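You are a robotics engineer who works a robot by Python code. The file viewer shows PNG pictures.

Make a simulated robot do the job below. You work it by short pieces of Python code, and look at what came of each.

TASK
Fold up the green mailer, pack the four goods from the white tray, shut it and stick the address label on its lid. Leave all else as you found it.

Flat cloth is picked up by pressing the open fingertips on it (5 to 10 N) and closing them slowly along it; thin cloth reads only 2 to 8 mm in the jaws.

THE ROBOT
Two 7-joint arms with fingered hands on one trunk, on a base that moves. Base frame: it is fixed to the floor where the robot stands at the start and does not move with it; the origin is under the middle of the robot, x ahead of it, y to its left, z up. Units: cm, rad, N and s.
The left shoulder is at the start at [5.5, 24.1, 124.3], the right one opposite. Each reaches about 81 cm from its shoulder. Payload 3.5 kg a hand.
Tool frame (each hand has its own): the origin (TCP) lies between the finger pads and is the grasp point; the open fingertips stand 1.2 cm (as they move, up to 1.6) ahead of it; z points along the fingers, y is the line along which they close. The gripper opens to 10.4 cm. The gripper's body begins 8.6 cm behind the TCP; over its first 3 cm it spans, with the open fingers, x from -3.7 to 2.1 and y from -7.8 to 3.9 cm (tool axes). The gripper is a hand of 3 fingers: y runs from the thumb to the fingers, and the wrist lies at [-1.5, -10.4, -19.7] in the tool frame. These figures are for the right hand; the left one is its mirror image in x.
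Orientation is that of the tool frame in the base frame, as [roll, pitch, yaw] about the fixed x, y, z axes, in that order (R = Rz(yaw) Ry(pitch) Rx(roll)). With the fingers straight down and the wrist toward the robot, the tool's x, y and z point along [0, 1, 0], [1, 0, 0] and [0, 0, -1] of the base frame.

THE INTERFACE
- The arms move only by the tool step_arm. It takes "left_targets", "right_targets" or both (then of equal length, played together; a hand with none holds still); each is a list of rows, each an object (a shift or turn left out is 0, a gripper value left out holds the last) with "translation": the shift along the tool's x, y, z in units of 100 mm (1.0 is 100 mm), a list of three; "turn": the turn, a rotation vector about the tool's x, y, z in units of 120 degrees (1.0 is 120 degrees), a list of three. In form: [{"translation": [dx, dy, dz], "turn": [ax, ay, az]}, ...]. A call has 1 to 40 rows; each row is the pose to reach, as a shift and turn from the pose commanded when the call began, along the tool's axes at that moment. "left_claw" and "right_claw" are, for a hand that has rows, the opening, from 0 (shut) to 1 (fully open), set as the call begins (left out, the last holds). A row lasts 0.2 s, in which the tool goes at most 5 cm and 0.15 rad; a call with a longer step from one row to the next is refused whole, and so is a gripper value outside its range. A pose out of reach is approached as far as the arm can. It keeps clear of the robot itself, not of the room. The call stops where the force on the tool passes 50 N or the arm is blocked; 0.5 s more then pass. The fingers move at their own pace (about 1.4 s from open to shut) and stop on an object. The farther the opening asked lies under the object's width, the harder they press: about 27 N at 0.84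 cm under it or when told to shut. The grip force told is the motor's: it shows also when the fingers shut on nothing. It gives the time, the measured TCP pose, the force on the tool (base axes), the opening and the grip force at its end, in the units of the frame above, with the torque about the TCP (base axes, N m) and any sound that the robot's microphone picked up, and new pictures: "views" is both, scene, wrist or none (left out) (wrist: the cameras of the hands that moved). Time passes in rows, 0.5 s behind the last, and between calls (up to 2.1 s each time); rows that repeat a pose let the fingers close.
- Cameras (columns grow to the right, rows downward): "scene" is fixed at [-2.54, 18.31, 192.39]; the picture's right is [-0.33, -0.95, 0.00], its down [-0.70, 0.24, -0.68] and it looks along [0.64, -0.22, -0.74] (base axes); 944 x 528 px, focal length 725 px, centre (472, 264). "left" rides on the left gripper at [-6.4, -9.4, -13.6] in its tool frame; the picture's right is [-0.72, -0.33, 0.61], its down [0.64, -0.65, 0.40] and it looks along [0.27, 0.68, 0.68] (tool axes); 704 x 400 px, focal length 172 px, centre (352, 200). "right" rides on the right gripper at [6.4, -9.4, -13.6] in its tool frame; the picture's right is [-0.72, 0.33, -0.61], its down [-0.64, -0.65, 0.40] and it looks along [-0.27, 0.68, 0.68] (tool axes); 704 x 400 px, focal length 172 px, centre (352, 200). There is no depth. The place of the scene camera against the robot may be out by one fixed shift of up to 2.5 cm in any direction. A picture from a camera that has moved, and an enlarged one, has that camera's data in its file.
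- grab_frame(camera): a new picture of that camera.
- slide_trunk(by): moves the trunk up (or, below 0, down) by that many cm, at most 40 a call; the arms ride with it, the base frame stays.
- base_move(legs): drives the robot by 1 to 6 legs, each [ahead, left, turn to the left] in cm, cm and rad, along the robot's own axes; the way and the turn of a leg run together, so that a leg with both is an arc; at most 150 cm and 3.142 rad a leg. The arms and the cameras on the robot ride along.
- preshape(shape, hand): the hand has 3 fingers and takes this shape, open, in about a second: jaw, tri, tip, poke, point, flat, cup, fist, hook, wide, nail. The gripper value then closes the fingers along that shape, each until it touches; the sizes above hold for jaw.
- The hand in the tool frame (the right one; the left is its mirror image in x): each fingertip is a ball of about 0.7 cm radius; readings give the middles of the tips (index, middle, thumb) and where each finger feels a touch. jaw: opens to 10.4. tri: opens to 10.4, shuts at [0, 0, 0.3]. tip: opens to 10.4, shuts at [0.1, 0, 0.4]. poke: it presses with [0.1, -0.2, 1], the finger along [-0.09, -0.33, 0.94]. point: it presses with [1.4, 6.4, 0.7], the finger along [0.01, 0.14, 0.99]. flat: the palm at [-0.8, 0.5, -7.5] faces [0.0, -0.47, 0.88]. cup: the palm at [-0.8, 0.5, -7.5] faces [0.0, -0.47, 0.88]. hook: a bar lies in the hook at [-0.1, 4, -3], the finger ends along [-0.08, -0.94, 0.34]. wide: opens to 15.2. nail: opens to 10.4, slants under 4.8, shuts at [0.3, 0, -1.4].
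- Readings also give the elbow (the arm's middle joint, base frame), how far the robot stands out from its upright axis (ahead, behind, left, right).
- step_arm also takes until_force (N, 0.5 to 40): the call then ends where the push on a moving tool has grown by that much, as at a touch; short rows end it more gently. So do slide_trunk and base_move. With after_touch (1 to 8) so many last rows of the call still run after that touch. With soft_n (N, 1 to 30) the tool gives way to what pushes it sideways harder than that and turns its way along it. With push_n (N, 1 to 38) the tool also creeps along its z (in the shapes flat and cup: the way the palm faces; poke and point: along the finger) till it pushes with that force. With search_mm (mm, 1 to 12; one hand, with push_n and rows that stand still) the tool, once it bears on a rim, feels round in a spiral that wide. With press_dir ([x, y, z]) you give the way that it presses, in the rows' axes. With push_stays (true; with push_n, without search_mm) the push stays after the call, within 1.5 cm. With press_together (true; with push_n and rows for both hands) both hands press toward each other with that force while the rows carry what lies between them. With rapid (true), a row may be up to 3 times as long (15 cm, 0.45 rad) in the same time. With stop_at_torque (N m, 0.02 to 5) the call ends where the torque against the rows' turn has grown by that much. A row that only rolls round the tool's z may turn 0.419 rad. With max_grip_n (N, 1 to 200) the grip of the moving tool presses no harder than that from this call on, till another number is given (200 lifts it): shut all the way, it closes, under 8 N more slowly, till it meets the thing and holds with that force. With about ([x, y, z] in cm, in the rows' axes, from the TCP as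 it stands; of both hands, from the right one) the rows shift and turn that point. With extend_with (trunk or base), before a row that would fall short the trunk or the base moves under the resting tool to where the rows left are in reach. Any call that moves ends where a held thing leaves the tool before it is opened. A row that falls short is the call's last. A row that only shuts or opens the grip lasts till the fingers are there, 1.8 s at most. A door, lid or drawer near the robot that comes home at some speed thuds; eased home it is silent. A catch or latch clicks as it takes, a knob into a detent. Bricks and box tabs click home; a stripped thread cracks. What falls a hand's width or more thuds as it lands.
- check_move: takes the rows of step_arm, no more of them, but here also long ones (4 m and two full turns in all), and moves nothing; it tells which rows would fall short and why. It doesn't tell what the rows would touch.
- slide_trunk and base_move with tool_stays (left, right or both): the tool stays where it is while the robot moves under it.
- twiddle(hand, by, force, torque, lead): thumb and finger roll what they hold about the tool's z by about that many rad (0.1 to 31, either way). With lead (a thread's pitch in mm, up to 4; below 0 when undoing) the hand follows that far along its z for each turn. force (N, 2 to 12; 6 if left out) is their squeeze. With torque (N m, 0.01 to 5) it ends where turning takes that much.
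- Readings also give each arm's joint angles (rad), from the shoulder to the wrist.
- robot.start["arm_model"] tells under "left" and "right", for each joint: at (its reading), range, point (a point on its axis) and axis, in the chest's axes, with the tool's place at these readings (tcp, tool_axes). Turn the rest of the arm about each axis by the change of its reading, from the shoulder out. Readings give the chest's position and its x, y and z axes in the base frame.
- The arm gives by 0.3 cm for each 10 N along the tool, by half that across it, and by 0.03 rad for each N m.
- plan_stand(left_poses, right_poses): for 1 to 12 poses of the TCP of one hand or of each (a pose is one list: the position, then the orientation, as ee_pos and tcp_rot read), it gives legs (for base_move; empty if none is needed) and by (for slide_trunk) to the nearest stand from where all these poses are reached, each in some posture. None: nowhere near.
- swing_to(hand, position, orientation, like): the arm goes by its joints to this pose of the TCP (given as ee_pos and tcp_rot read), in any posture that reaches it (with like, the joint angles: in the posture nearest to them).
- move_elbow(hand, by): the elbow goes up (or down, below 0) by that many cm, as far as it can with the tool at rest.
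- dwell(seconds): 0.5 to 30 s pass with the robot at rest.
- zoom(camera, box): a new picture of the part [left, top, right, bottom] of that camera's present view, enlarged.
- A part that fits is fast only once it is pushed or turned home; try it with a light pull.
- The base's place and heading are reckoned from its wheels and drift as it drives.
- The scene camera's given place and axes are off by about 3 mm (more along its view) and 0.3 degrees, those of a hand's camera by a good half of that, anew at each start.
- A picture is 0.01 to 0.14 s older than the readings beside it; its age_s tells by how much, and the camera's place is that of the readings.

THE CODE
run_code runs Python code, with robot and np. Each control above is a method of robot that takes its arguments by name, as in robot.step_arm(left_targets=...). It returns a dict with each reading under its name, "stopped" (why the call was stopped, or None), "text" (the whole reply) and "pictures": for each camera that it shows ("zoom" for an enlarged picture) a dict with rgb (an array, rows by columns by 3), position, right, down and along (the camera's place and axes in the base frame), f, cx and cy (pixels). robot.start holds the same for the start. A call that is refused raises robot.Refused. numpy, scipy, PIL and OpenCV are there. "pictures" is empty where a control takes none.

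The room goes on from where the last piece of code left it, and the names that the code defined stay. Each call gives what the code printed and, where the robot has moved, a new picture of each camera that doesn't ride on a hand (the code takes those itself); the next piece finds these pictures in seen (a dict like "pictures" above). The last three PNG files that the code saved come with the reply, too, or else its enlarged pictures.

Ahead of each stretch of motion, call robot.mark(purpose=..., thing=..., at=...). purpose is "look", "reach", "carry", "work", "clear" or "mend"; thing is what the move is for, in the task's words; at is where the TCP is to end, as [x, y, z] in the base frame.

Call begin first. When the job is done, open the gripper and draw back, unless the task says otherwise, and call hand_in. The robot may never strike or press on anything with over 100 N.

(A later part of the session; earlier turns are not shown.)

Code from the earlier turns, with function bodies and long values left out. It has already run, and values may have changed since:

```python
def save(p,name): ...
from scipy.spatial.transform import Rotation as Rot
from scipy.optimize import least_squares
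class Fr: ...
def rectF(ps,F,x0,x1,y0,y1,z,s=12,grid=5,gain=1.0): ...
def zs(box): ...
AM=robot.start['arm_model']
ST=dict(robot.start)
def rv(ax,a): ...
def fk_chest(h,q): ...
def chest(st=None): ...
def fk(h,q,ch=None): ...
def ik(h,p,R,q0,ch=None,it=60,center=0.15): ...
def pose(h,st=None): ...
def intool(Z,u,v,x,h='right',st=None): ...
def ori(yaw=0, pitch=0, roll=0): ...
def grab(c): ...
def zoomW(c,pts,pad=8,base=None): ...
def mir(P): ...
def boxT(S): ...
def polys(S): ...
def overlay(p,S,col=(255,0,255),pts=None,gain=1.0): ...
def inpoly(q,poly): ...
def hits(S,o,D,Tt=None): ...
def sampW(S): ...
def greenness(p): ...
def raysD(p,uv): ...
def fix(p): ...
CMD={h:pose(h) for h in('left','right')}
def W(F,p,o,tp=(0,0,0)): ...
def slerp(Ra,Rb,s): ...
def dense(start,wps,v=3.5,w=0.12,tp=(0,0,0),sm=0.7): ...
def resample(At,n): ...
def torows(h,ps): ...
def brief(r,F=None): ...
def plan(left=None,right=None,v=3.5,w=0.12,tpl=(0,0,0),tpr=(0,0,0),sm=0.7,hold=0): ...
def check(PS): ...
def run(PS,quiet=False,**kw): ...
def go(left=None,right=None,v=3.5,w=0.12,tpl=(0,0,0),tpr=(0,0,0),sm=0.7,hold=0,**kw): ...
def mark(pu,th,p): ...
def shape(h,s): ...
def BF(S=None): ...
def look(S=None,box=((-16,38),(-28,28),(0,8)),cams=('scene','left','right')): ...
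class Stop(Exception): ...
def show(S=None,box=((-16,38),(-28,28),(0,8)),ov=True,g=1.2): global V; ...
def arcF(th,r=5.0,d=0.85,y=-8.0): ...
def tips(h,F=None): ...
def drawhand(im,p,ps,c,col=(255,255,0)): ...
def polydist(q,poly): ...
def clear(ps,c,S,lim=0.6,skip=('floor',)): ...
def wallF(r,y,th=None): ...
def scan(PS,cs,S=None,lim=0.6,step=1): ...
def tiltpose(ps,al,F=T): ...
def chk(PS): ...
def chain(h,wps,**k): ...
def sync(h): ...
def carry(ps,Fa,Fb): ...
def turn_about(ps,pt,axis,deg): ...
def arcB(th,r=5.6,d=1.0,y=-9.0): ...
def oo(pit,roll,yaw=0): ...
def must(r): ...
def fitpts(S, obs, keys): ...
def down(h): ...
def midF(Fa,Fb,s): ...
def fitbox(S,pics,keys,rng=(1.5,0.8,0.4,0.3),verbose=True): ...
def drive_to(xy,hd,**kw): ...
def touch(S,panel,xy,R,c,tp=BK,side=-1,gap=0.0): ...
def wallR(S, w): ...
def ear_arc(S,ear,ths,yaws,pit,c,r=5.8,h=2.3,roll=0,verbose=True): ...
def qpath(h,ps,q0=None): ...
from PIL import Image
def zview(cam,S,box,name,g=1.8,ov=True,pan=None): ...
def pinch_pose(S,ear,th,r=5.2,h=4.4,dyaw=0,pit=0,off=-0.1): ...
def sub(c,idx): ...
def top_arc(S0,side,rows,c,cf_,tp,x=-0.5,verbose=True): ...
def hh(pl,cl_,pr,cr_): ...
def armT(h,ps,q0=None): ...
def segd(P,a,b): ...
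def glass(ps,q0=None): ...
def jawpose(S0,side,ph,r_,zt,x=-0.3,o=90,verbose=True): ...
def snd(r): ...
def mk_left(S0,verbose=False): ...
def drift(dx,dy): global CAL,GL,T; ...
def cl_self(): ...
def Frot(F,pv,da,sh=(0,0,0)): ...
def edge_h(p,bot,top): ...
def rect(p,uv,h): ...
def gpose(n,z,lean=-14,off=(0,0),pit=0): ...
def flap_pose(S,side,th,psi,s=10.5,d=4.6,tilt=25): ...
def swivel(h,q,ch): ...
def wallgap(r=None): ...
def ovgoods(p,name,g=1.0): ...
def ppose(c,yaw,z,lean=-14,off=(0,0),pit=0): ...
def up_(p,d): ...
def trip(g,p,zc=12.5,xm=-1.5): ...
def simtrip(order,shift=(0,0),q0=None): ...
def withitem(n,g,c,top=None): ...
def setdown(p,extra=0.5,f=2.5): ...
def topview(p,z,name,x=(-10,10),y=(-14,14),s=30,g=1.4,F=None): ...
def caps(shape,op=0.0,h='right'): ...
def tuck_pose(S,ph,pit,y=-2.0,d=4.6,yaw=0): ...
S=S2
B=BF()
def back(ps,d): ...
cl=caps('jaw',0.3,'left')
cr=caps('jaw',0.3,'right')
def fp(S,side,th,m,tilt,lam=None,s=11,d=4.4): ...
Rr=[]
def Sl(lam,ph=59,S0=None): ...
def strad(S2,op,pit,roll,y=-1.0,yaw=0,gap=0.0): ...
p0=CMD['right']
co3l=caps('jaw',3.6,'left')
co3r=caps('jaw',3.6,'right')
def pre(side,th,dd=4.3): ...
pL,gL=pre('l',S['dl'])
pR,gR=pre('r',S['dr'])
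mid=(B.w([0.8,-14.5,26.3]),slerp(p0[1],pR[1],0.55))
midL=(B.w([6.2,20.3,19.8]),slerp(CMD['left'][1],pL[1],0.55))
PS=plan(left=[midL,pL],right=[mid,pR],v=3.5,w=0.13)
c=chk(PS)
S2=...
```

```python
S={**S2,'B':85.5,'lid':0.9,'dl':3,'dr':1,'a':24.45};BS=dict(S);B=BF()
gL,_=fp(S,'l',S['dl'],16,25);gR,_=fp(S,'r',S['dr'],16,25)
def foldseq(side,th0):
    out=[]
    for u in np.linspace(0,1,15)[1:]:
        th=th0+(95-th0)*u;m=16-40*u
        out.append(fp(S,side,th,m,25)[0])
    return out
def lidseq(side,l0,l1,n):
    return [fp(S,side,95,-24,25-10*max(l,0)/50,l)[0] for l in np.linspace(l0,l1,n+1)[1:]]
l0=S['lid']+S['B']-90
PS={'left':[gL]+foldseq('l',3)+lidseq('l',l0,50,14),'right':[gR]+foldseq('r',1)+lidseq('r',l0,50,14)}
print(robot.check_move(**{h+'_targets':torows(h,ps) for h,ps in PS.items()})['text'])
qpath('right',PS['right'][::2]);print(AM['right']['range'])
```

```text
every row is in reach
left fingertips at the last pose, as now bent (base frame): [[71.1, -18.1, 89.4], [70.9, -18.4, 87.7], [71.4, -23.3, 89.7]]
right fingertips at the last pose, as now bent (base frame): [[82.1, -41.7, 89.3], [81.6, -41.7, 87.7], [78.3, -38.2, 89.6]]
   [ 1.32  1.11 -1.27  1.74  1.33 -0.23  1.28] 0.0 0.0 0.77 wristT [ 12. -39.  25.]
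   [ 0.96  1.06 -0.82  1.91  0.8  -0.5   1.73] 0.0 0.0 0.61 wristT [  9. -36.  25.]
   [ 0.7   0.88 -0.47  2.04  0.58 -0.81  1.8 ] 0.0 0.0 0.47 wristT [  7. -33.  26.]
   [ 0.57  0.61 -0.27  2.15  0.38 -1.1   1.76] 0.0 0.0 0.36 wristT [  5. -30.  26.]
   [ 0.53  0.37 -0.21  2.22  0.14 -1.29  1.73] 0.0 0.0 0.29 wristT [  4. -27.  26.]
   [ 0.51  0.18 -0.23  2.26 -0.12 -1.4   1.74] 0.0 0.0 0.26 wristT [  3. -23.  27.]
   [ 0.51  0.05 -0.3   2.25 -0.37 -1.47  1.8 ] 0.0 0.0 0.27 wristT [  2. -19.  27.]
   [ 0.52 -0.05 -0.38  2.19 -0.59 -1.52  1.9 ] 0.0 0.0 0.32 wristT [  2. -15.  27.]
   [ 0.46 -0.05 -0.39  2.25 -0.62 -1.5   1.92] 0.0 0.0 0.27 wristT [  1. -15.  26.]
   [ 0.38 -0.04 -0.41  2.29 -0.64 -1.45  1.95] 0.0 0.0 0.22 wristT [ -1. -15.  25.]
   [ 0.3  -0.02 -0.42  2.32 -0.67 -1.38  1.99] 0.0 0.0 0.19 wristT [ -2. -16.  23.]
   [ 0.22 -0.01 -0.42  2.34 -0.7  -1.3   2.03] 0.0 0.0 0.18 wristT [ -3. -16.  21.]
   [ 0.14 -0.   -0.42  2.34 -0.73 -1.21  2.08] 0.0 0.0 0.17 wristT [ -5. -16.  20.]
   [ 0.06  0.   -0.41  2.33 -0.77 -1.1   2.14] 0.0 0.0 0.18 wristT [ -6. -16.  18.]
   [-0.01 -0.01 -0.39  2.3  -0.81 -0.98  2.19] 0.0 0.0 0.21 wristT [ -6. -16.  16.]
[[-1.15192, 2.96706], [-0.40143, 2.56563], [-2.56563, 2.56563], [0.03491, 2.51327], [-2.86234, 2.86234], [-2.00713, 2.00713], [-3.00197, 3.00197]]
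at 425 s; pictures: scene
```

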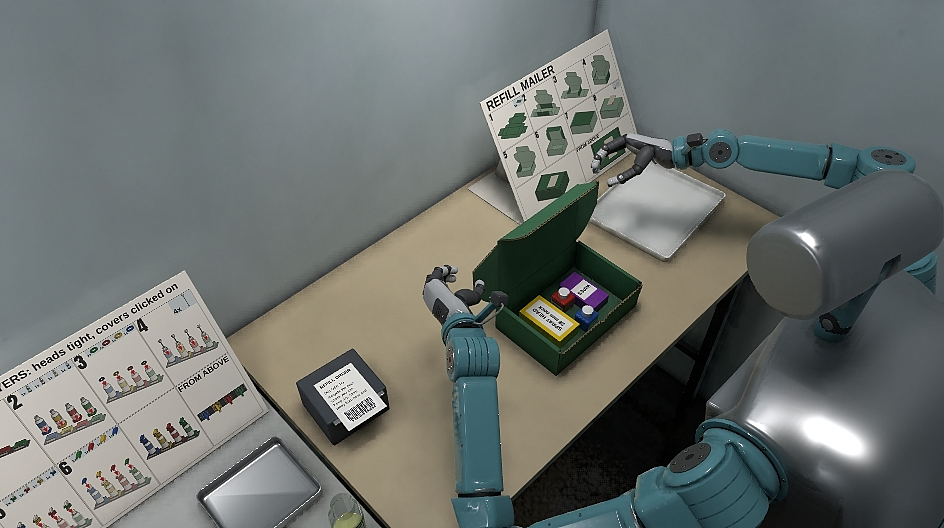

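```python
mark('reach','dust flaps of the mailer lid',gR[0])
r=must(go(left=[gL],right=[gR],v=1.6,quiet=True))
r=must(run({'left':[gL]*2,'right':[gR]*2},left_claw=0,right_claw=0,max_grip_n=16))
V=look(S,box=((-8,14),(-22,22),(0,28)))
S2=fitbox(S,[V[c] for c in ('scene','left','right')],['x','y','a','B','lid','dl','dr'])
show(S2,box=((-8,14),(-24,24),(0,28)),g=1.5)
```

```text
t 428.7 stopped: None
left tcp [27.44  7.81 18.6 ] err [0.04 0.02 0.1 ] rot 0.009 F [-0.38 -0.6  -0.3 ] open 0.02 grip 16.3 q [0.817, 0.614, -0.564, 1.902, 0.646, -0.778, 1.494]
   tips [[28.17, 7.29, 19.07], [27.95, 8.18, 17.68], [26.86, 7.34, 18.52]]
right tcp [ 27.68 -23.63  18.6 ] err [ 0.12 -0.02  0.11] rot 0.007 F [-0.03  0.89  0.4 ] open 0.0 grip 15.7 q [1.44, 1.119, -1.419, 1.737, 1.361, -0.187, 1.292]
   tips [[28.1, -23.3, 18.75], [27.99, -23.91, 17.39], [26.82, -23.15, 18.32]]
  > left_mean force: [0.19, -0.1, 0.18]
  > left_touch: [[-0.67, 0.08, 0.31], [0.98, 0.06, 0.22], [-0.11, -0.27, 0.4]]
  > right_mean force: [-0.39, 0.1, 0.05]
  > right_touch: [[0.4, -0.22, 0.28], [-1.29, -0.29, 0.23], [-0.11, -0.47, 0.41]]
  > left joints allow a turn about the tool's z of: [6.109, -2.443]
  > right joints allow a turn about the tool's z of: [2.443, 0.0]
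{'x': 78.16, 'y': -29.29, 'a': 24.7, 'B': 86.81, 'lid': -1.42, 'dl': 3.04, 'dr': 1.43} n [354, 195, 197] med 0.083
at 429 s; pictures: scene, a.png, b.png
```

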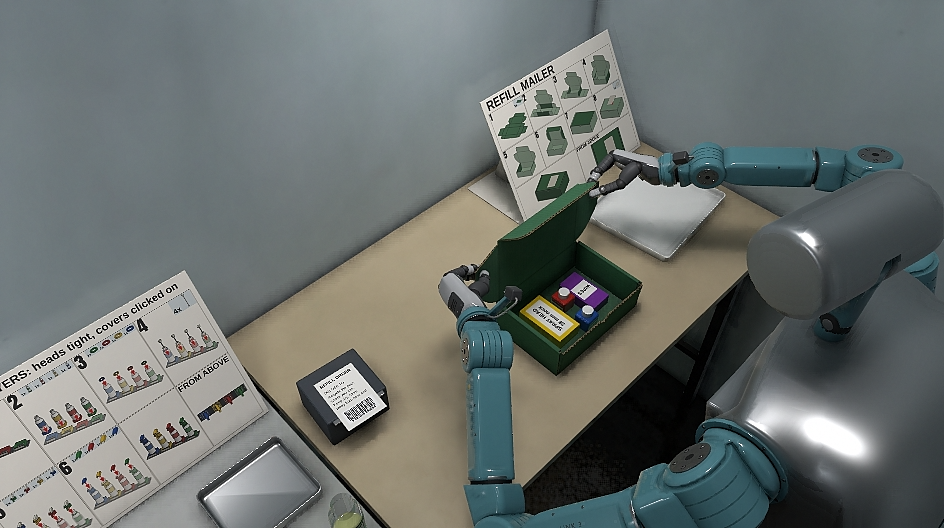

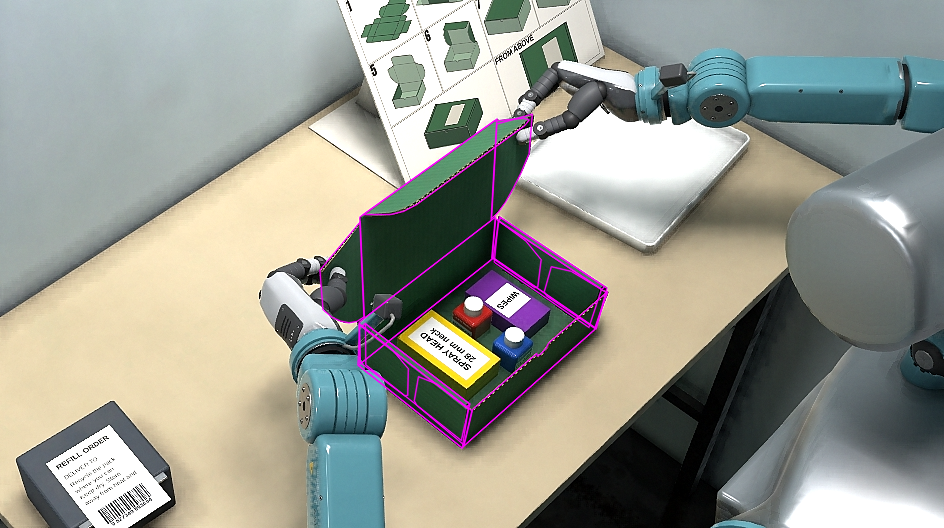

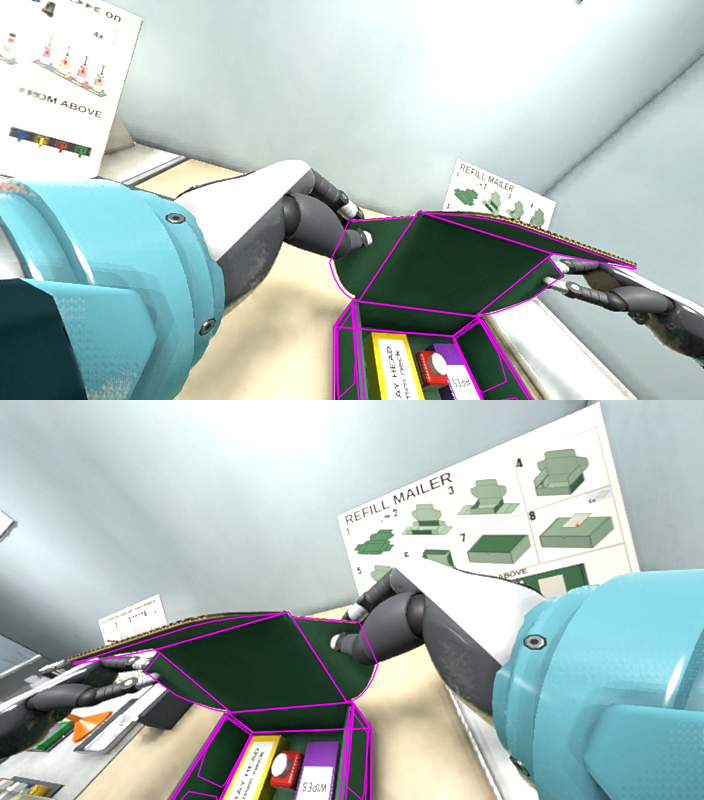

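```python
PS={'left':foldseq('l',3)+lidseq('l',l0,14,5),'right':foldseq('r',1)+lidseq('r',l0,14,5)}
c=chk(PS);print(c)
if 'every row' in c:
    mark('work','dust flaps of the mailer lid',PS['right'][-1][0])
    r=must(run(PS));print(wallgap())
    S2=fp(S,'l',95,-24,22,14)[1]
    V=look(S2,box=((-8,14),(-16,16),(0,28)))
    S2=fitbox(S2,[V[c] for c in ('scene','left','right')],['x','y','a','B','lid','dl','dr'])
    show(S2,box=((-10,14),(-18,18),(0,28)),g=1.7)
```

```text
every row is in reach
t 432.8 stopped: None
left tcp [19.67  3.21 17.57] err [-0.15  0.38  0.48] rot 0.027 F [-0.36  7.19  2.2 ] open 0.02 grip 16.1 q [0.691, 0.031, -0.916, 2.063, -0.747, -1.806, 2.41]
   tips [[20.5, 3.65, 17.97], [19.81, 3.59, 16.35], [19.69, 2.31, 17.67]]
right tcp [ 19.86 -19.07  17.5 ] err [ 0.04 -0.43  0.41] rot 0.026 F [-0.41 -5.97  6.  ] open 0.0 grip 15.9 q [0.742, 0.487, -0.857, 2.295, -0.394, -1.777, 2.559]
   tips [[20.47, -19.33, 18.0], [20.01, -19.31, 16.25], [19.73, -18.09, 17.49]]
  > left_touch: [[-0.69, 0.16, 0.55], [1.27, 0.35, 0.86], [-0.11, -0.53, -0.37]]
  > right_touch: [[0.57, -0.11, 0.56], [-1.38, 0.1, 0.79], [0.0, -0.41, 0.14]]
  > left joints allow a turn about the tool's z of: [4.014, -0.698]
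  > right joints allow a turn about the tool's z of: [0.873, -3.665]
('elbow T', [-10.9, -38.4, 11.0], 'gap to wall', np.float64(21.3))
{'x': 77.81, 'y': -28.74, 'a': 23.78, 'B': 89.76, 'lid': 9.99, 'dl': 108.18, 'dr': 90.57} n [326, 110, 105] med 0.069
at 433 s; pictures: scene, a.png, b.png
```

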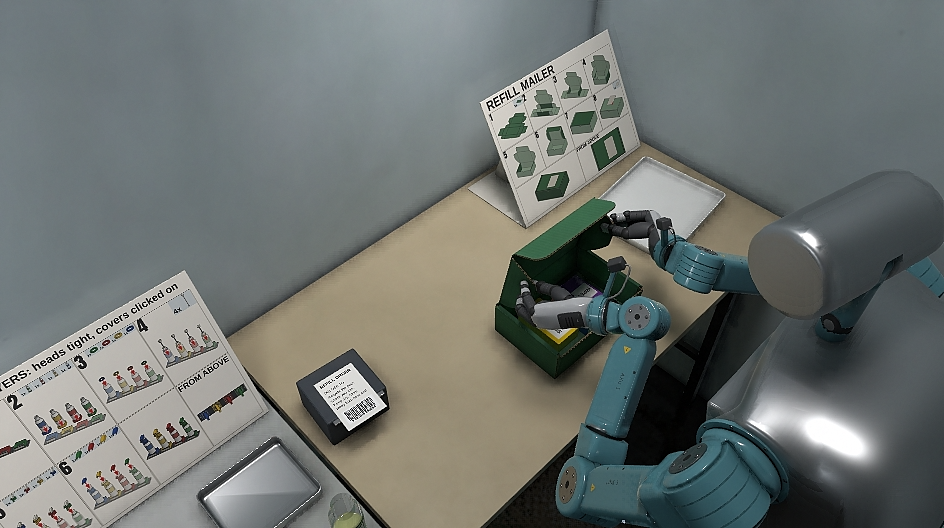

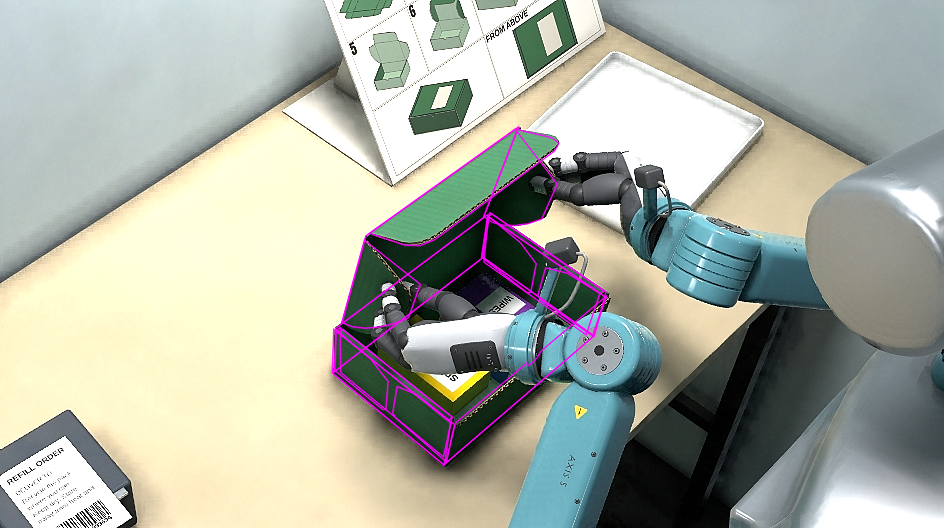

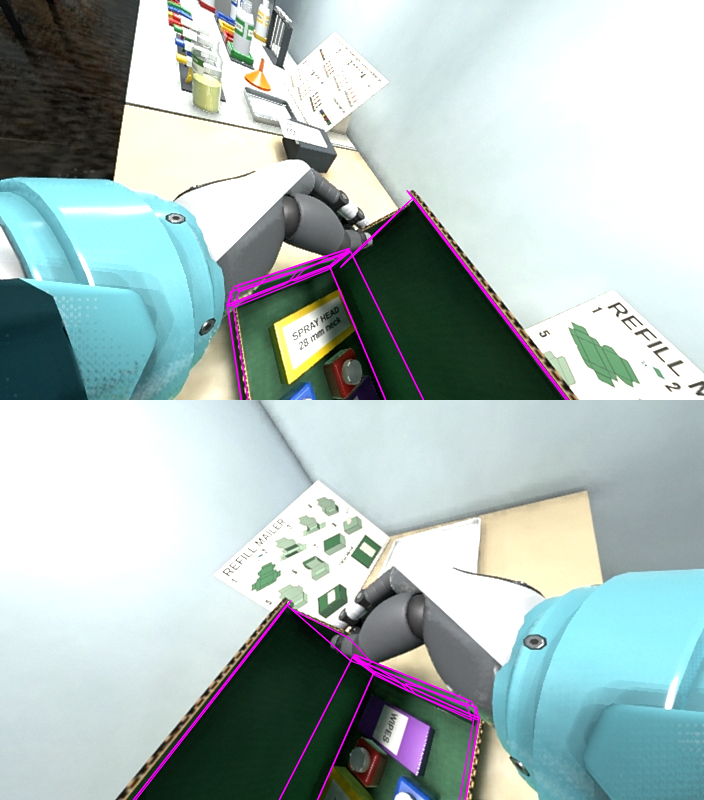

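```python
r=robot.dwell(seconds=0.5) if False else None
S3=dict(S2)
za=zview('scene',S3,((0,10),(-14,-8),(4,22)),'a.png',2.6,False)
zb=zview('scene',S3,((0,10),(8,14),(4,22)),'b.png',2.6,False)
zl=zview('left',S3,((1,10),(8,14),(5,22)),'l.png',2.6,False);zr=zview('right',S3,((1,10),(-14,-8),(5,22)),'r.png',2.6,False)
import os;save(np.vstack([np.array(Image.open('l.png')),np.array(Image.open('r.png'))]),'c.png')
Image.open('a.png').save('a.png');Image.open('b.png').save('b.png');Image.open('c.png').save('c.png')
print(tips('left',BF(S3)).round(2),tips('right',BF(S3)).round(2))
print(ST['left_wrist_torque'] if 'left_wrist_torque' in ST else [k for k in ST])
```

```text
[[ 1.96 11.01 17.97]
 [ 1.28 10.95 16.35]
 [ 1.17  9.67 17.67]] [[  2.2  -11.96  18.  ]
 [  1.74 -11.94  16.25]
 [  1.45 -10.73  17.49]]
['stopped', 'text', 't', 'left_ee_pos', 'left_tcp_rot', 'left_wrist_force', 'left_ft_torque', 'left_opening', 'left_grasp_force', 'left_shape', 'left_fingertips', 'left_joint angles', 'left_elbow', 'right_ee_pos', 'right_tcp_rot', 'right_wrist_force', 'right_ft_torque', 'right_opening', 'right_grasp_force', 'right_shape', 'right_fingertips', 'right_joint angles', 'right_elbow', 'trunk travel left (down, up)', 'robot x, y, heading', 'stands out', 'chest position', 'chest axes', 'pictures', 'arm_model', "left joints allow a turn about the tool's z of", "right joints allow a turn about the tool's z of", 'left_touch', 'stopped in row 8 (left hand)', 'stopped in row 3 (left hand)', 'left_mean force', 'left_still pressing with', 'right_mean force', 'right_touch', 'left hand out of reach, approached as far as the arm can', 'stopped in row 8 (right hand)', 'heard', 'right_still pressing with', 'right hand out of reach, approached as far as the arm can', 'stopped in row 5 (right hand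)', 'stopped in row 11 (right hand)']
at 433 s; pictures: a.png, b.png, c.png
```

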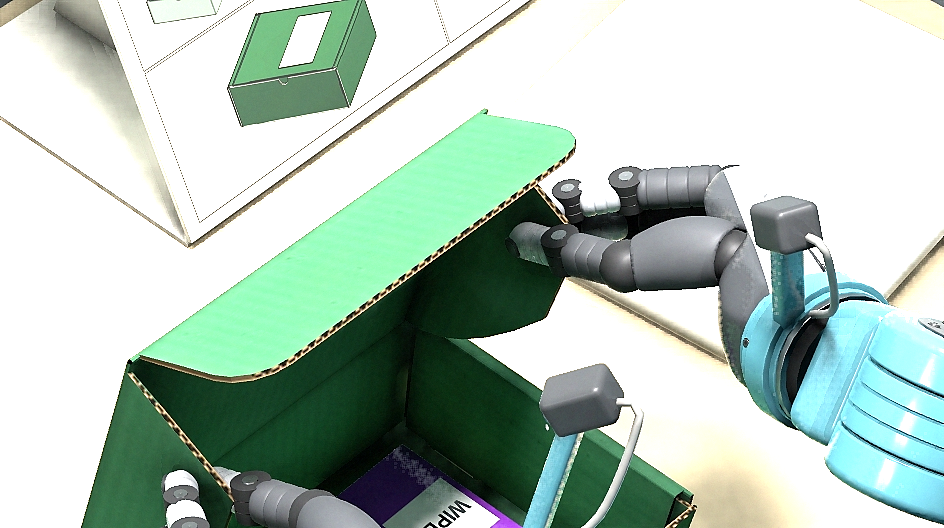

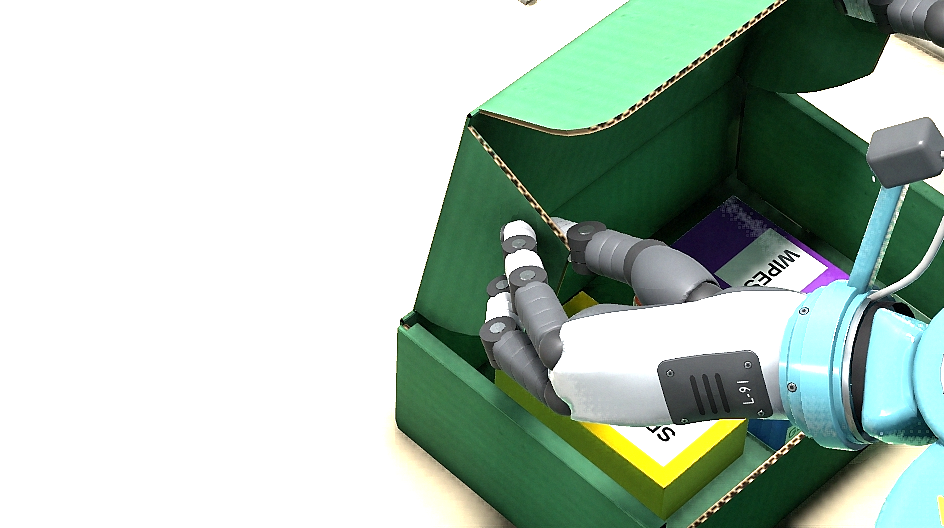

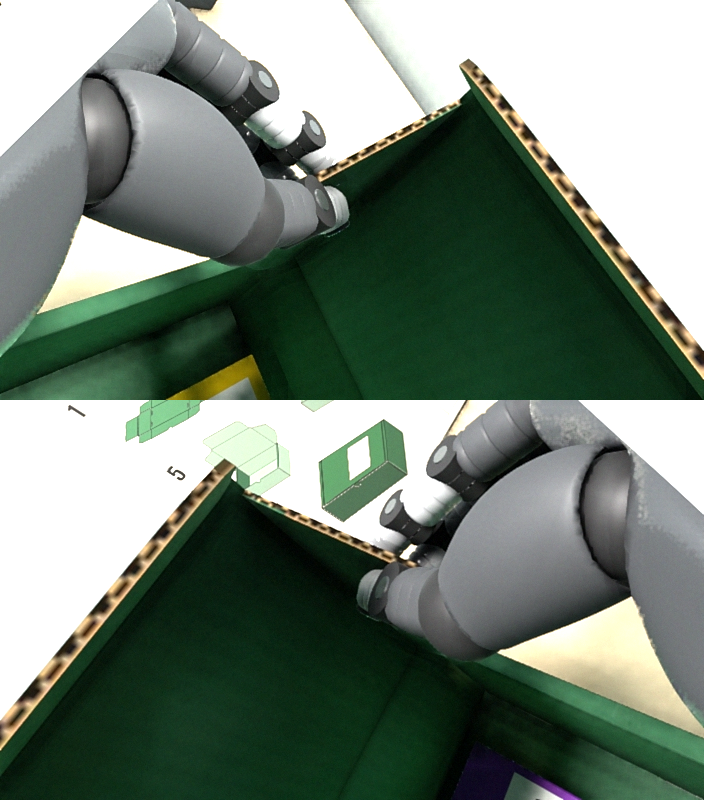

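```python
S=dict(S3);BS=dict(S);B=BF()
def lidarc(h,dl,dy,dtilt,n,hinge=(7.98,7.38)):
    p,R=CMD[h];tp=np.array([0,0,0.35]);q=B.l(p+R@tp);out=[]
    for u in np.linspace(0,1,n+1)[1:]:
        a=np.radians(dl*u);x,z=q[0]-hinge[0],q[2]-hinge[1]
        P=[hinge[0]+x*np.cos(a)-z*np.sin(a),q[1]+dy*min(1,2.5*u),hinge[1]+x*np.sin(a)+z*np.cos(a)]
        Rn=B.R@Rot.from_euler('y',-dtilt*u,degrees=True).as_matrix()@B.R.T@R
        out.append((B.w(P)-Rn@tp,Rn))
    return out
PS={'left':lidarc('left',22,0.15,5,8),'right':lidarc('right',22,0.6,5,8)}
c=chk(PS);print(c,B.l(PS['left'][-1][0]),B.l(PS['right'][-1][0]))
if 'every row' in c:
    mark('work','lid of the mailer',PS['right'][-1][0])
    r=must(run(PS))
    S2={**S,'lid':32,'dl':97,'dr':94}
    V=look(S2,box=((-10,12),(-16,16),(0,26)))
    S2=fitbox(S2,[V[c] for c in ('scene','left','right')],['x','y','a','B','lid','tuck'])
    zview('scene',S2,((-8,10),(-14,14),(3,22)),'a.png',2.0,False)
    save(np.vstack([overlay(V['left'],S2,gain=2.0),overlay(V['right'],S2,gain=2.0)]),'b.png')
    print(tips('left',BF(S2)).round(2),tips('right',BF(S2)).round(2))
```

```text
every row is in reach [-1.85 10.34 13.97] [ -1.61 -10.68  14.07]
t 434.8 stopped: None
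left tcp [16.51  3.35 14.35] err [-0.17  0.34  0.38] rot 0.017 F [-1.23  4.3   3.1 ] open 0.02 grip 16.4 q [0.567, 0.112, -1.026, 2.103, -0.885, -1.737, 2.546]
   tips [[17.17, 3.77, 14.9], [16.63, 3.73, 13.2], [16.62, 2.46, 14.62]]
right tcp [ 16.58 -18.53  14.64] err [-0.09 -0.52  0.57] rot 0.038 F [-1.5  -6.68  6.7 ] open 0.0 grip 16.0 q [0.504, 0.459, -0.869, 2.325, -0.684, -1.639, 2.59]
   tips [[17.27, -18.84, 15.19], [16.9, -18.87, 13.13], [16.58, -17.47, 14.62]]
  > left_touch: [[-0.81, 0.16, 0.65], [1.17, 0.28, 0.82], [-0.17, -0.45, 0.04]]
  > right_touch: [[0.7, -0.01, 0.56], [-1.83, 0.16, 1.09], [0.01, -1.28, -1.97]]
  > left joints allow a turn about the tool's z of: [6.283, -0.698]
  > right joints allow a turn about the tool's z of: [1.396, -4.014]
{'x': 77.46, 'y': -28.87, 'a': 23.31, 'B': 88.49, 'lid': 30.78, 'tuck': 56.18} n [325, 124, 141] med 0.06
[[-1.09 11.07 14.9 ]
 [-1.63 11.02 13.2 ]
 [-1.62  9.75 14.62]] [[ -0.54 -11.53  15.19]
 [ -0.91 -11.57  13.13]
 [ -1.26 -10.17  14.62]]
at 435 s; pictures: scene, a.png, b.png
```

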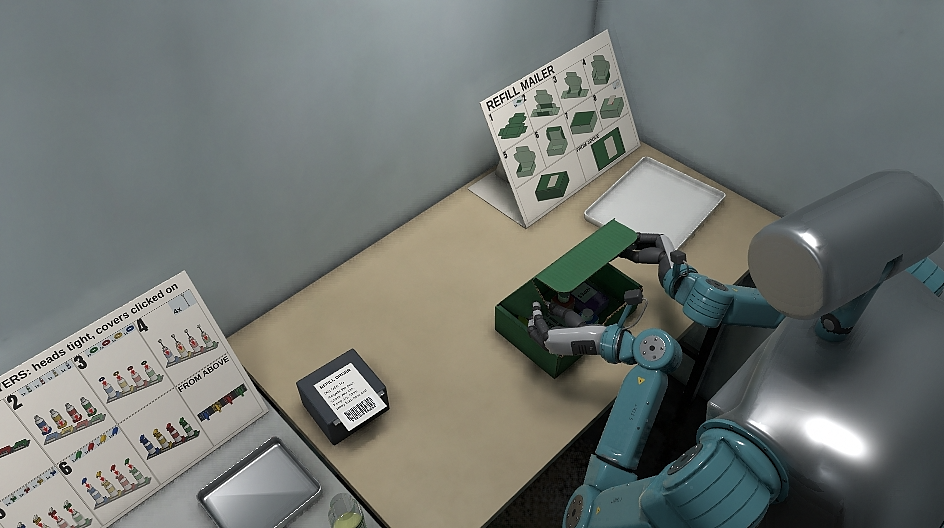

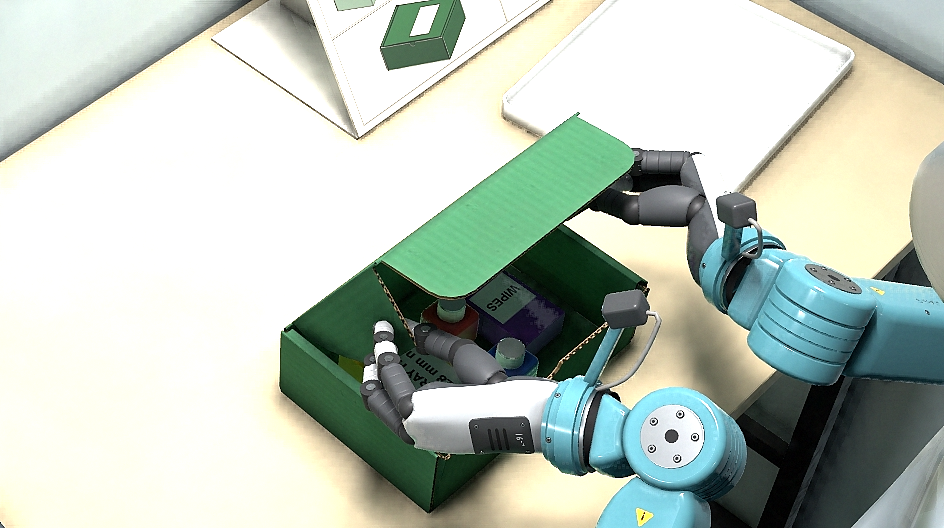

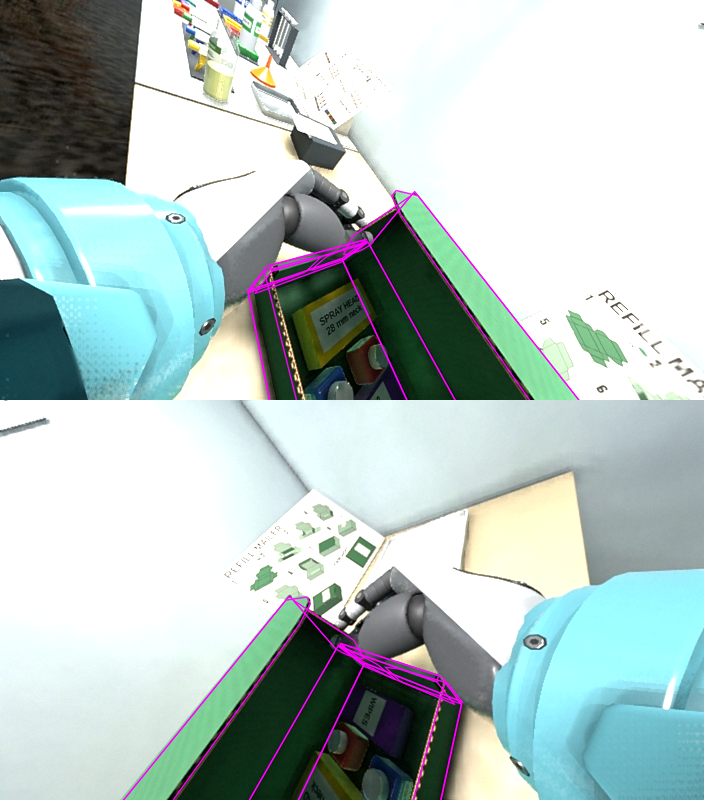

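```python
S=dict(S2);BS=dict(S);B=BF()
zl=zview('left',S,((3,9),(8,13),(4,11)),'l.png',4,False);zr=zview('right',S,((3,9),(-13,-8),(4,11)),'r.png',4,False)
save(np.vstack([np.array(Image.open('l.png')),np.array(Image.open('r.png'))]),'c.png')
za=zview('scene',S,((-4,8),(-13,-9),(3,12)),'a.png',3.2,False)
zb=zview('scene',S,((0,9),(9,13),(4,13)),'b.png',3.2,False)
print(ST['left_ft_torque'],ST['right_ft_torque'],B.R.T@ST['left_ft_torque'],B.R.T@ST['right_ft_torque'])
```

```text
[0.14, -0.08, 0.25] [-0.11, -0.35, -0.44] [ 0.1  -0.13  0.25] [-0.24 -0.28 -0.44]
at 435 s; pictures: c.png, a.png, b.png
```

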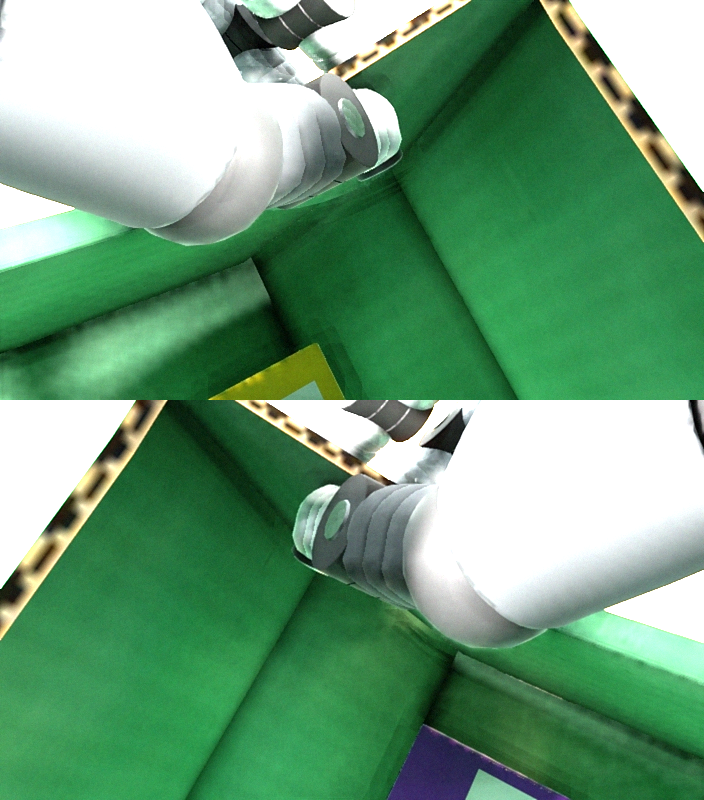

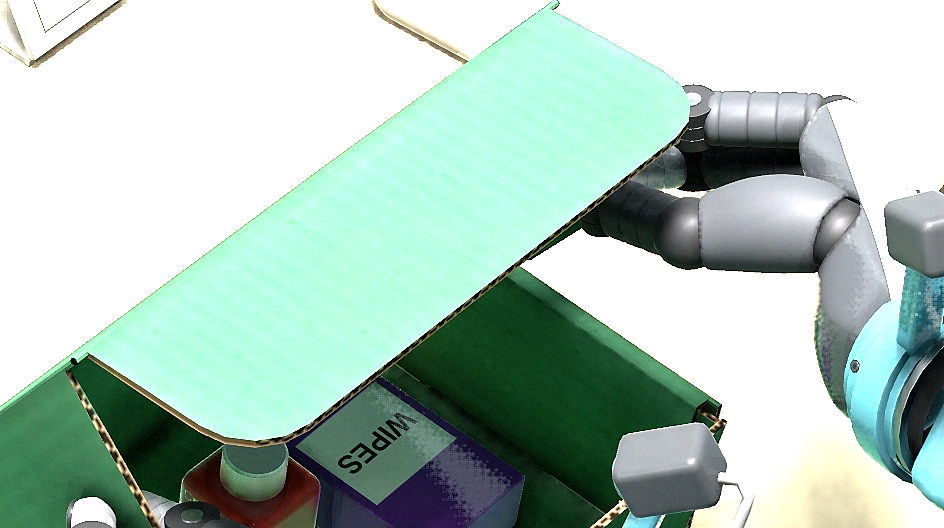

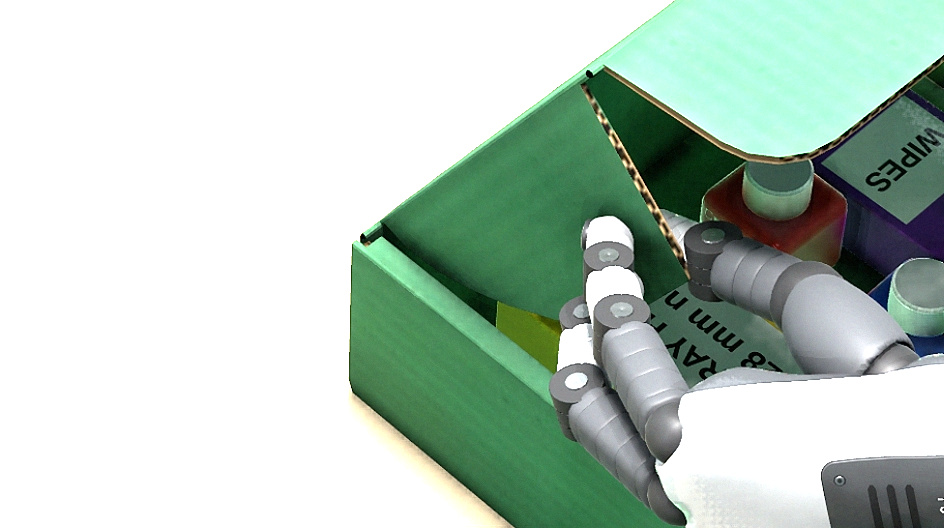

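```python
def yawed(ps,dyaw):
    out=[];tp=np.array([0,0,0.35])
    for u,(p,R) in zip(np.linspace(0,1,len(ps)+1)[1:],ps):
        Rn=Rot.from_euler('z',dyaw*min(1,2*u),degrees=True).as_matrix()@R;out.append((p+R@tp-Rn@tp,Rn))
    return out
hg=(8.1,7.38)
PS={'left':yawed(lidarc('left',20,0.1,5,8,hg),1),'right':yawed(lidarc('right',19.5,0.0,5,8,hg),-6)}
S5={**S,'lid':51,'dl':97,'dr':93}
a,b=PS['left'][-1],PS['right'][-1]
print(B.l(a[0]),B.l(b[0]),hh(a,cl,b,cr),clear(a,cl,S5,1.5),clear(b,cr,S5,1.5))
c=chk(PS);print(c)
if 'every row' in c and hh(a,cl,b,cr)>3.5:
    r=run(PS,max_grip_n=12,until_force=9)
    V=look(S5,box=((-12,12),(-16,16),(0,22)))
    S2=fitbox(S5,[V[c] for c in ('scene','left','right')],['x','y','a','B','lid','tuck'])
    zview('scene',S2,((-10,10),(-14,14),(3,20)),'a.png',2.0,False)
    save(np.vstack([overlay(V['left'],S2,gain=2.0),overlay(V['right'],S2,gain=2.0)]),'b.png')
    print(tips('left',BF(S2)).round(2),tips('right',BF(S2)).round(2),B.R.T@ST['left_ft_torque'],B.R.T@ST['right_ft_torque'])
```

```text
[-3.23 10.41 10.35] [ -2.87 -10.67  10.67] 3.5 {'eFl': (1.2, 9), 'dl': (-0.2, 7), 'ol': (0.8, 9), 'sl': (0.8, 9), 'il': (0.9, 9)} {'dr': (-0.3, 9), 'or': (1.1, 9), 'sr': (1.1, 9), 'ir': (1.1, 9)}
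every row is in reach
at 435 s; pictures: scene
```

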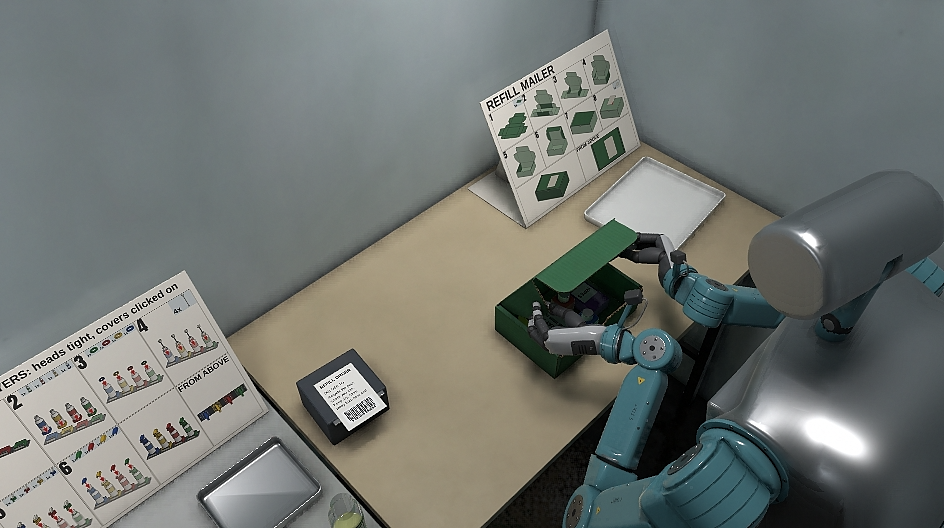

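```python
PS={'left':yawed(lidarc('left',19,0.1,5,8,hg),0),'right':yawed(lidarc('right',19,0.0,5,8,hg),-4.5)}
S5={**S,'lid':50,'dl':97,'dr':93}
a,b=PS['left'][-1],PS['right'][-1]
print(B.l(a[0]),B.l(b[0]),hh(a,cl,b,cr))
c=chk(PS);print(c)
if 'every row' in c and hh(a,cl,b,cr)>3.5:
    r=run(PS,max_grip_n=12,until_force=9)
    V=look(S5,box=((-12,12),(-16,16),(0,22)))
    S2=fitbox(S5,[V[c] for c in ('scene','left','right')],['x','y','a','B','lid','tuck'])
    zview('scene',S2,((-10,10),(-14,14),(3,20)),'a.png',2.0,False)
    save(np.vstack([overlay(V['left'],S2,gain=2.0),overlay(V['right'],S2,gain=2.0)]),'b.png')
    print(tips('left',BF(S2)).round(2),tips('right',BF(S2)).round(2),B.R.T@ST['left_ft_torque'],B.R.T@ST['right_ft_torque'])
```

```text
[-3.18 10.41 10.55] [ -2.84 -10.68  10.77] 4.5
every row is in reach
t 437.0 stopped: None
left tcp [14.96  3.4  10.78] err [-0.11  0.25  0.23] rot 0.020 F [0.07 2.82 1.9 ] open 0.02 grip 12.3 q [0.492, 0.183, -1.115, 2.037, -1.012, -1.649, 2.742]
   tips [[15.62, 3.78, 11.31], [15.11, 3.67, 9.52], [15.05, 2.41, 10.87]]
right tcp [ 14.86 -18.31  11.03] err [-0.14 -0.36  0.26] rot 0.012 F [-0.38 -1.8   2.8 ] open 0.0 grip 12.0 q [0.363, 0.419, -0.908, 2.229, -0.927, -1.552, 2.726]
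   tips [[15.47, -18.71, 11.46], [15.11, -18.47, 9.93], [14.94, -17.25, 11.23]]
  > left_touch: [[-0.61, 0.06, 0.66], [1.29, 0.03, 0.67], [-0.17, -0.48, -0.34]]
  > right_touch: [[0.6, -0.13, 0.52], [-0.93, -0.03, 0.65], [-0.08, -0.47, 0.11]]
  > left joints allow a turn about the tool's z of: [6.283, -1.047]
  > right joints allow a turn about the tool's z of: [1.396, -6.109]
{'x': 77.62, 'y': -28.71, 'a': 23.04, 'B': 88.08, 'lid': 50.81, 'tuck': 53.52} n [279, 104, 86] med 0.047
[[-2.9  10.95 11.31]
 [-3.41 10.83  9.52]
 [-3.43  9.57 10.87]] [[ -2.5  -11.53  11.46]
 [ -2.87 -11.3    9.93]
 [ -3.06 -10.08  11.23]] [ 0.04 -0.15  0.18] [-0.08 -0.12 -0.18]
at 437 s; pictures: scene, a.png, b.png
```

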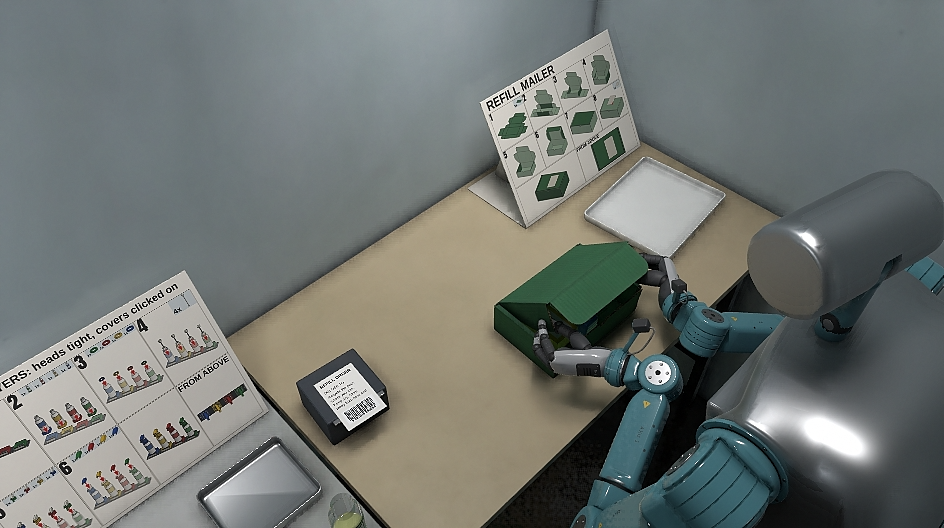

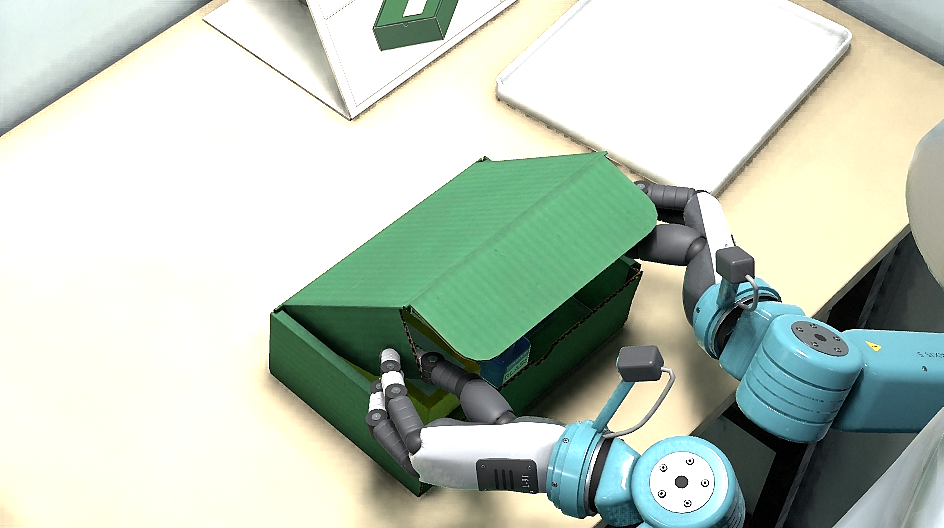

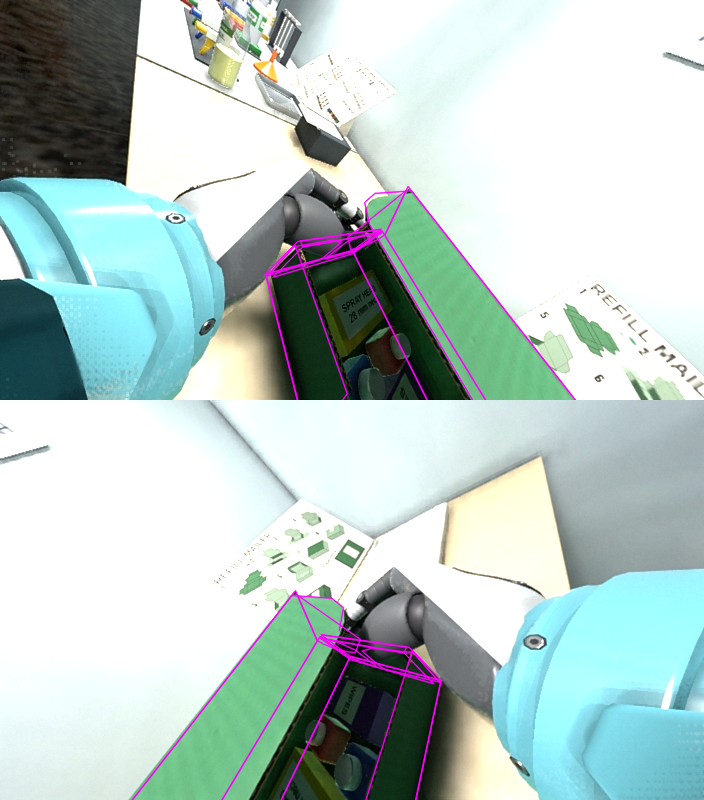

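```python
S={**S2,'tuck':56};BS=dict(S);B=BF()
lam0=S['lid']+S['B']-90
def Sx(lam,ph): return {**S,'lid':lam+90-S['B'],'tuck':ph,'dl':89,'dr':89}
p63,c9=strad(Sx(63,56),9,-32,20,y=-1.0,gap=0.15)
TH=np.array([0,-5.3,0.25])
def thumb_follow(ps,l_from,l_to):
    Ra,ta=boxT(Sx(l_from,56))['lid'];Rb,tb=boxT(Sx(l_to,56))['lid']
    q=ps[0]+ps[1]@TH;q2=Rb@(Ra.T@(q-ta))+tb
    return (q2-ps[1]@TH,ps[1])
p49=thumb_follow(p63,63,lam0)
print(lam0,B.l(p63[0]),B.l(p49[0]),clear(p49,c9,S,1))
c0=CMD['right'];sync('right');c0=CMD['right'];print(B.l(c0[0]))
w1=(c0[0]+B.R@[-4.3,-0.9,0.5],c0[1])
w2=(B.w([-8.6,-17.0,13.0]),slerp(c0[1],p49[1],0.1))
P1=plan(right=[w1,w2],v=2.2,w=0.1)
c26=caps('jaw',2.4,'right');scan(P1,{'right':c26},S,0.8);print(chk(P1))
w3=(B.w([-4,-20,20.5]),slerp(c0[1],p49[1],0.42));w4=(B.w([3.5,-11,21]),slerp(c0[1],p49[1],0.8));w5=(p49[0]+B.R@[1.0,-1.0,2.6],p49[1])
CM=CMD['right'];CMD['right']=w2
P2=plan(right=[w3,w4,w5],v=3.5,w=0.13);CMD['right']=CM
scan(P2,{'right':c9},S,2.0)
full={'right':P1['right']+P2['right']+[p49,p63]};print(len(full['right']),chk(full))
print([hh(CMD['left'],cl,p,c9) for p in full['right'][::2]])
print([a[1].round(0).tolist() for a in armT('right',full['right'])][::2])
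```

```text
48.88835946084731 [ 5.07 -1.   10.01] [ 6.54 -1.   11.74] {'lid': (0.1, 12)}
[ -3.1  -11.11  10.98]
right 0 {'dr': (0.6, 12)}
right 1 {'dr': (0.4, 12)}
right hand would fall short: row 5, 6 (row 5: joint 4 at its end (1 is at the shoulder); short by 1.1 cm and 0.035 rad; the last pose is in reach with
24 right hand would fall short: row 5, 6, 7, 8, 9, 10, 11, 12, 13, 14, 15, 16, 17, 18, 19 (row 5: joint 4 at its end (1 is at the shoulder); short by 1.1
[5.0, 7.2, 14.4, 16.2, 19.7, 21.5, 21.7, 21.0, 20.9, 18.2, 14.1, 11.4]
[[-24.0, -34.0, 5.0], [-32.0, -31.0, 4.0], [-35.0, -34.0, 6.0], [-35.0, -33.0, 6.0], [-29.0, -39.0, 7.0], [-22.0, -45.0, 11.0], [-17.0, -49.0, 17.0], [-11.0, -49.0, 21.0], [-6.0, -46.0, 25.0], [-1.0, -41.0, 28.0], [2.0, -33.0, 30.0], [3.0, -32.0, 29.0]]
at 437 s; pictures: scene
```

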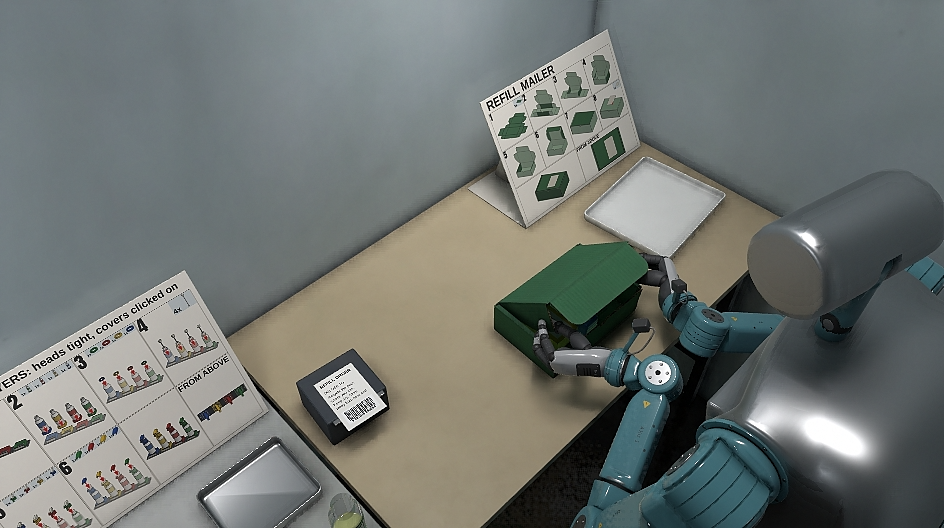

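```python
def yw(R,d): return Rot.from_euler('z',d,degrees=True).as_matrix()@R
w1=(c0[0]+B.R@[-3.9,-0.7,0.3],c0[1])
w2=(B.w([-6.8,-17.5,12.2]),slerp(yw(c0[1],8),p49[1],0.08))
P1=plan(right=[w1,w2],v=2.2,w=0.1)
scan(P1,{'right':c26},S,0.9);print(chk(P1))
w3=(B.w([0,-21,17.5]),slerp(c0[1],p49[1],0.38));w4=(B.w([6,-12.5,18.5]),slerp(c0[1],p49[1],0.78));w5=(p49[0]+B.R@[1.0,-1.0,2.4],p49[1])
CM=CMD['right'];CMD['right']=w2
P2=plan(right=[w3,w4,w5],v=3.5,w=0.13);CMD['right']=CM
scan(P2,{'right':c9},S,2.0)
full={'right':P1['right']+P2['right']+[p49,p63]};print(len(full['right']),robot.check_move(right_targets=torows('right',full['right']))['text'])
print([hh(CMD['left'],cl,p,c9) for p in full['right'][::2]])
print([a[1].round(0).tolist() for a in armT('right',full['right'])][::2])
```

```text
right 0 {'dr': (0.6, 12)}
right 1 {'dr': (0.5, 12)}
every row is in reach
23 right hand would fall short: row 7, 8 (row 7: joint 4 at its end (1 is at the shoulder); short by 0.6 cm and 0.035 rad; another posture of the arm reaches the last pose; with extend_with the robot looks for a place from which the rows are in reach)
right fingertips at the last pose, as now bent (base frame): [[82.5, -26.6, 87.5], [83.1, -27.9, 87.0], [81.8, -27.7, 88.1]]
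[5.0, 8.0, 16.3, 18.4, 22.6, 24.9, 23.6, 22.4, 21.2, 16.4, 13.4, 10.5]
[[-24.0, -34.0, 5.0], [-31.0, -32.0, 4.0], [-34.0, -36.0, 6.0], [-34.0, -36.0, 6.0], [-26.0, -43.0, 9.0], [-20.0, -48.0, 14.0], [-14.0, -48.0, 18.0], [-9.0, -47.0, 21.0], [-4.0, -44.0, 25.0], [1.0, -37.0, 28.0], [3.0, -32.0, 30.0], [2.0, -34.0, 27.0]]
at 437 s; pictures: scene
```

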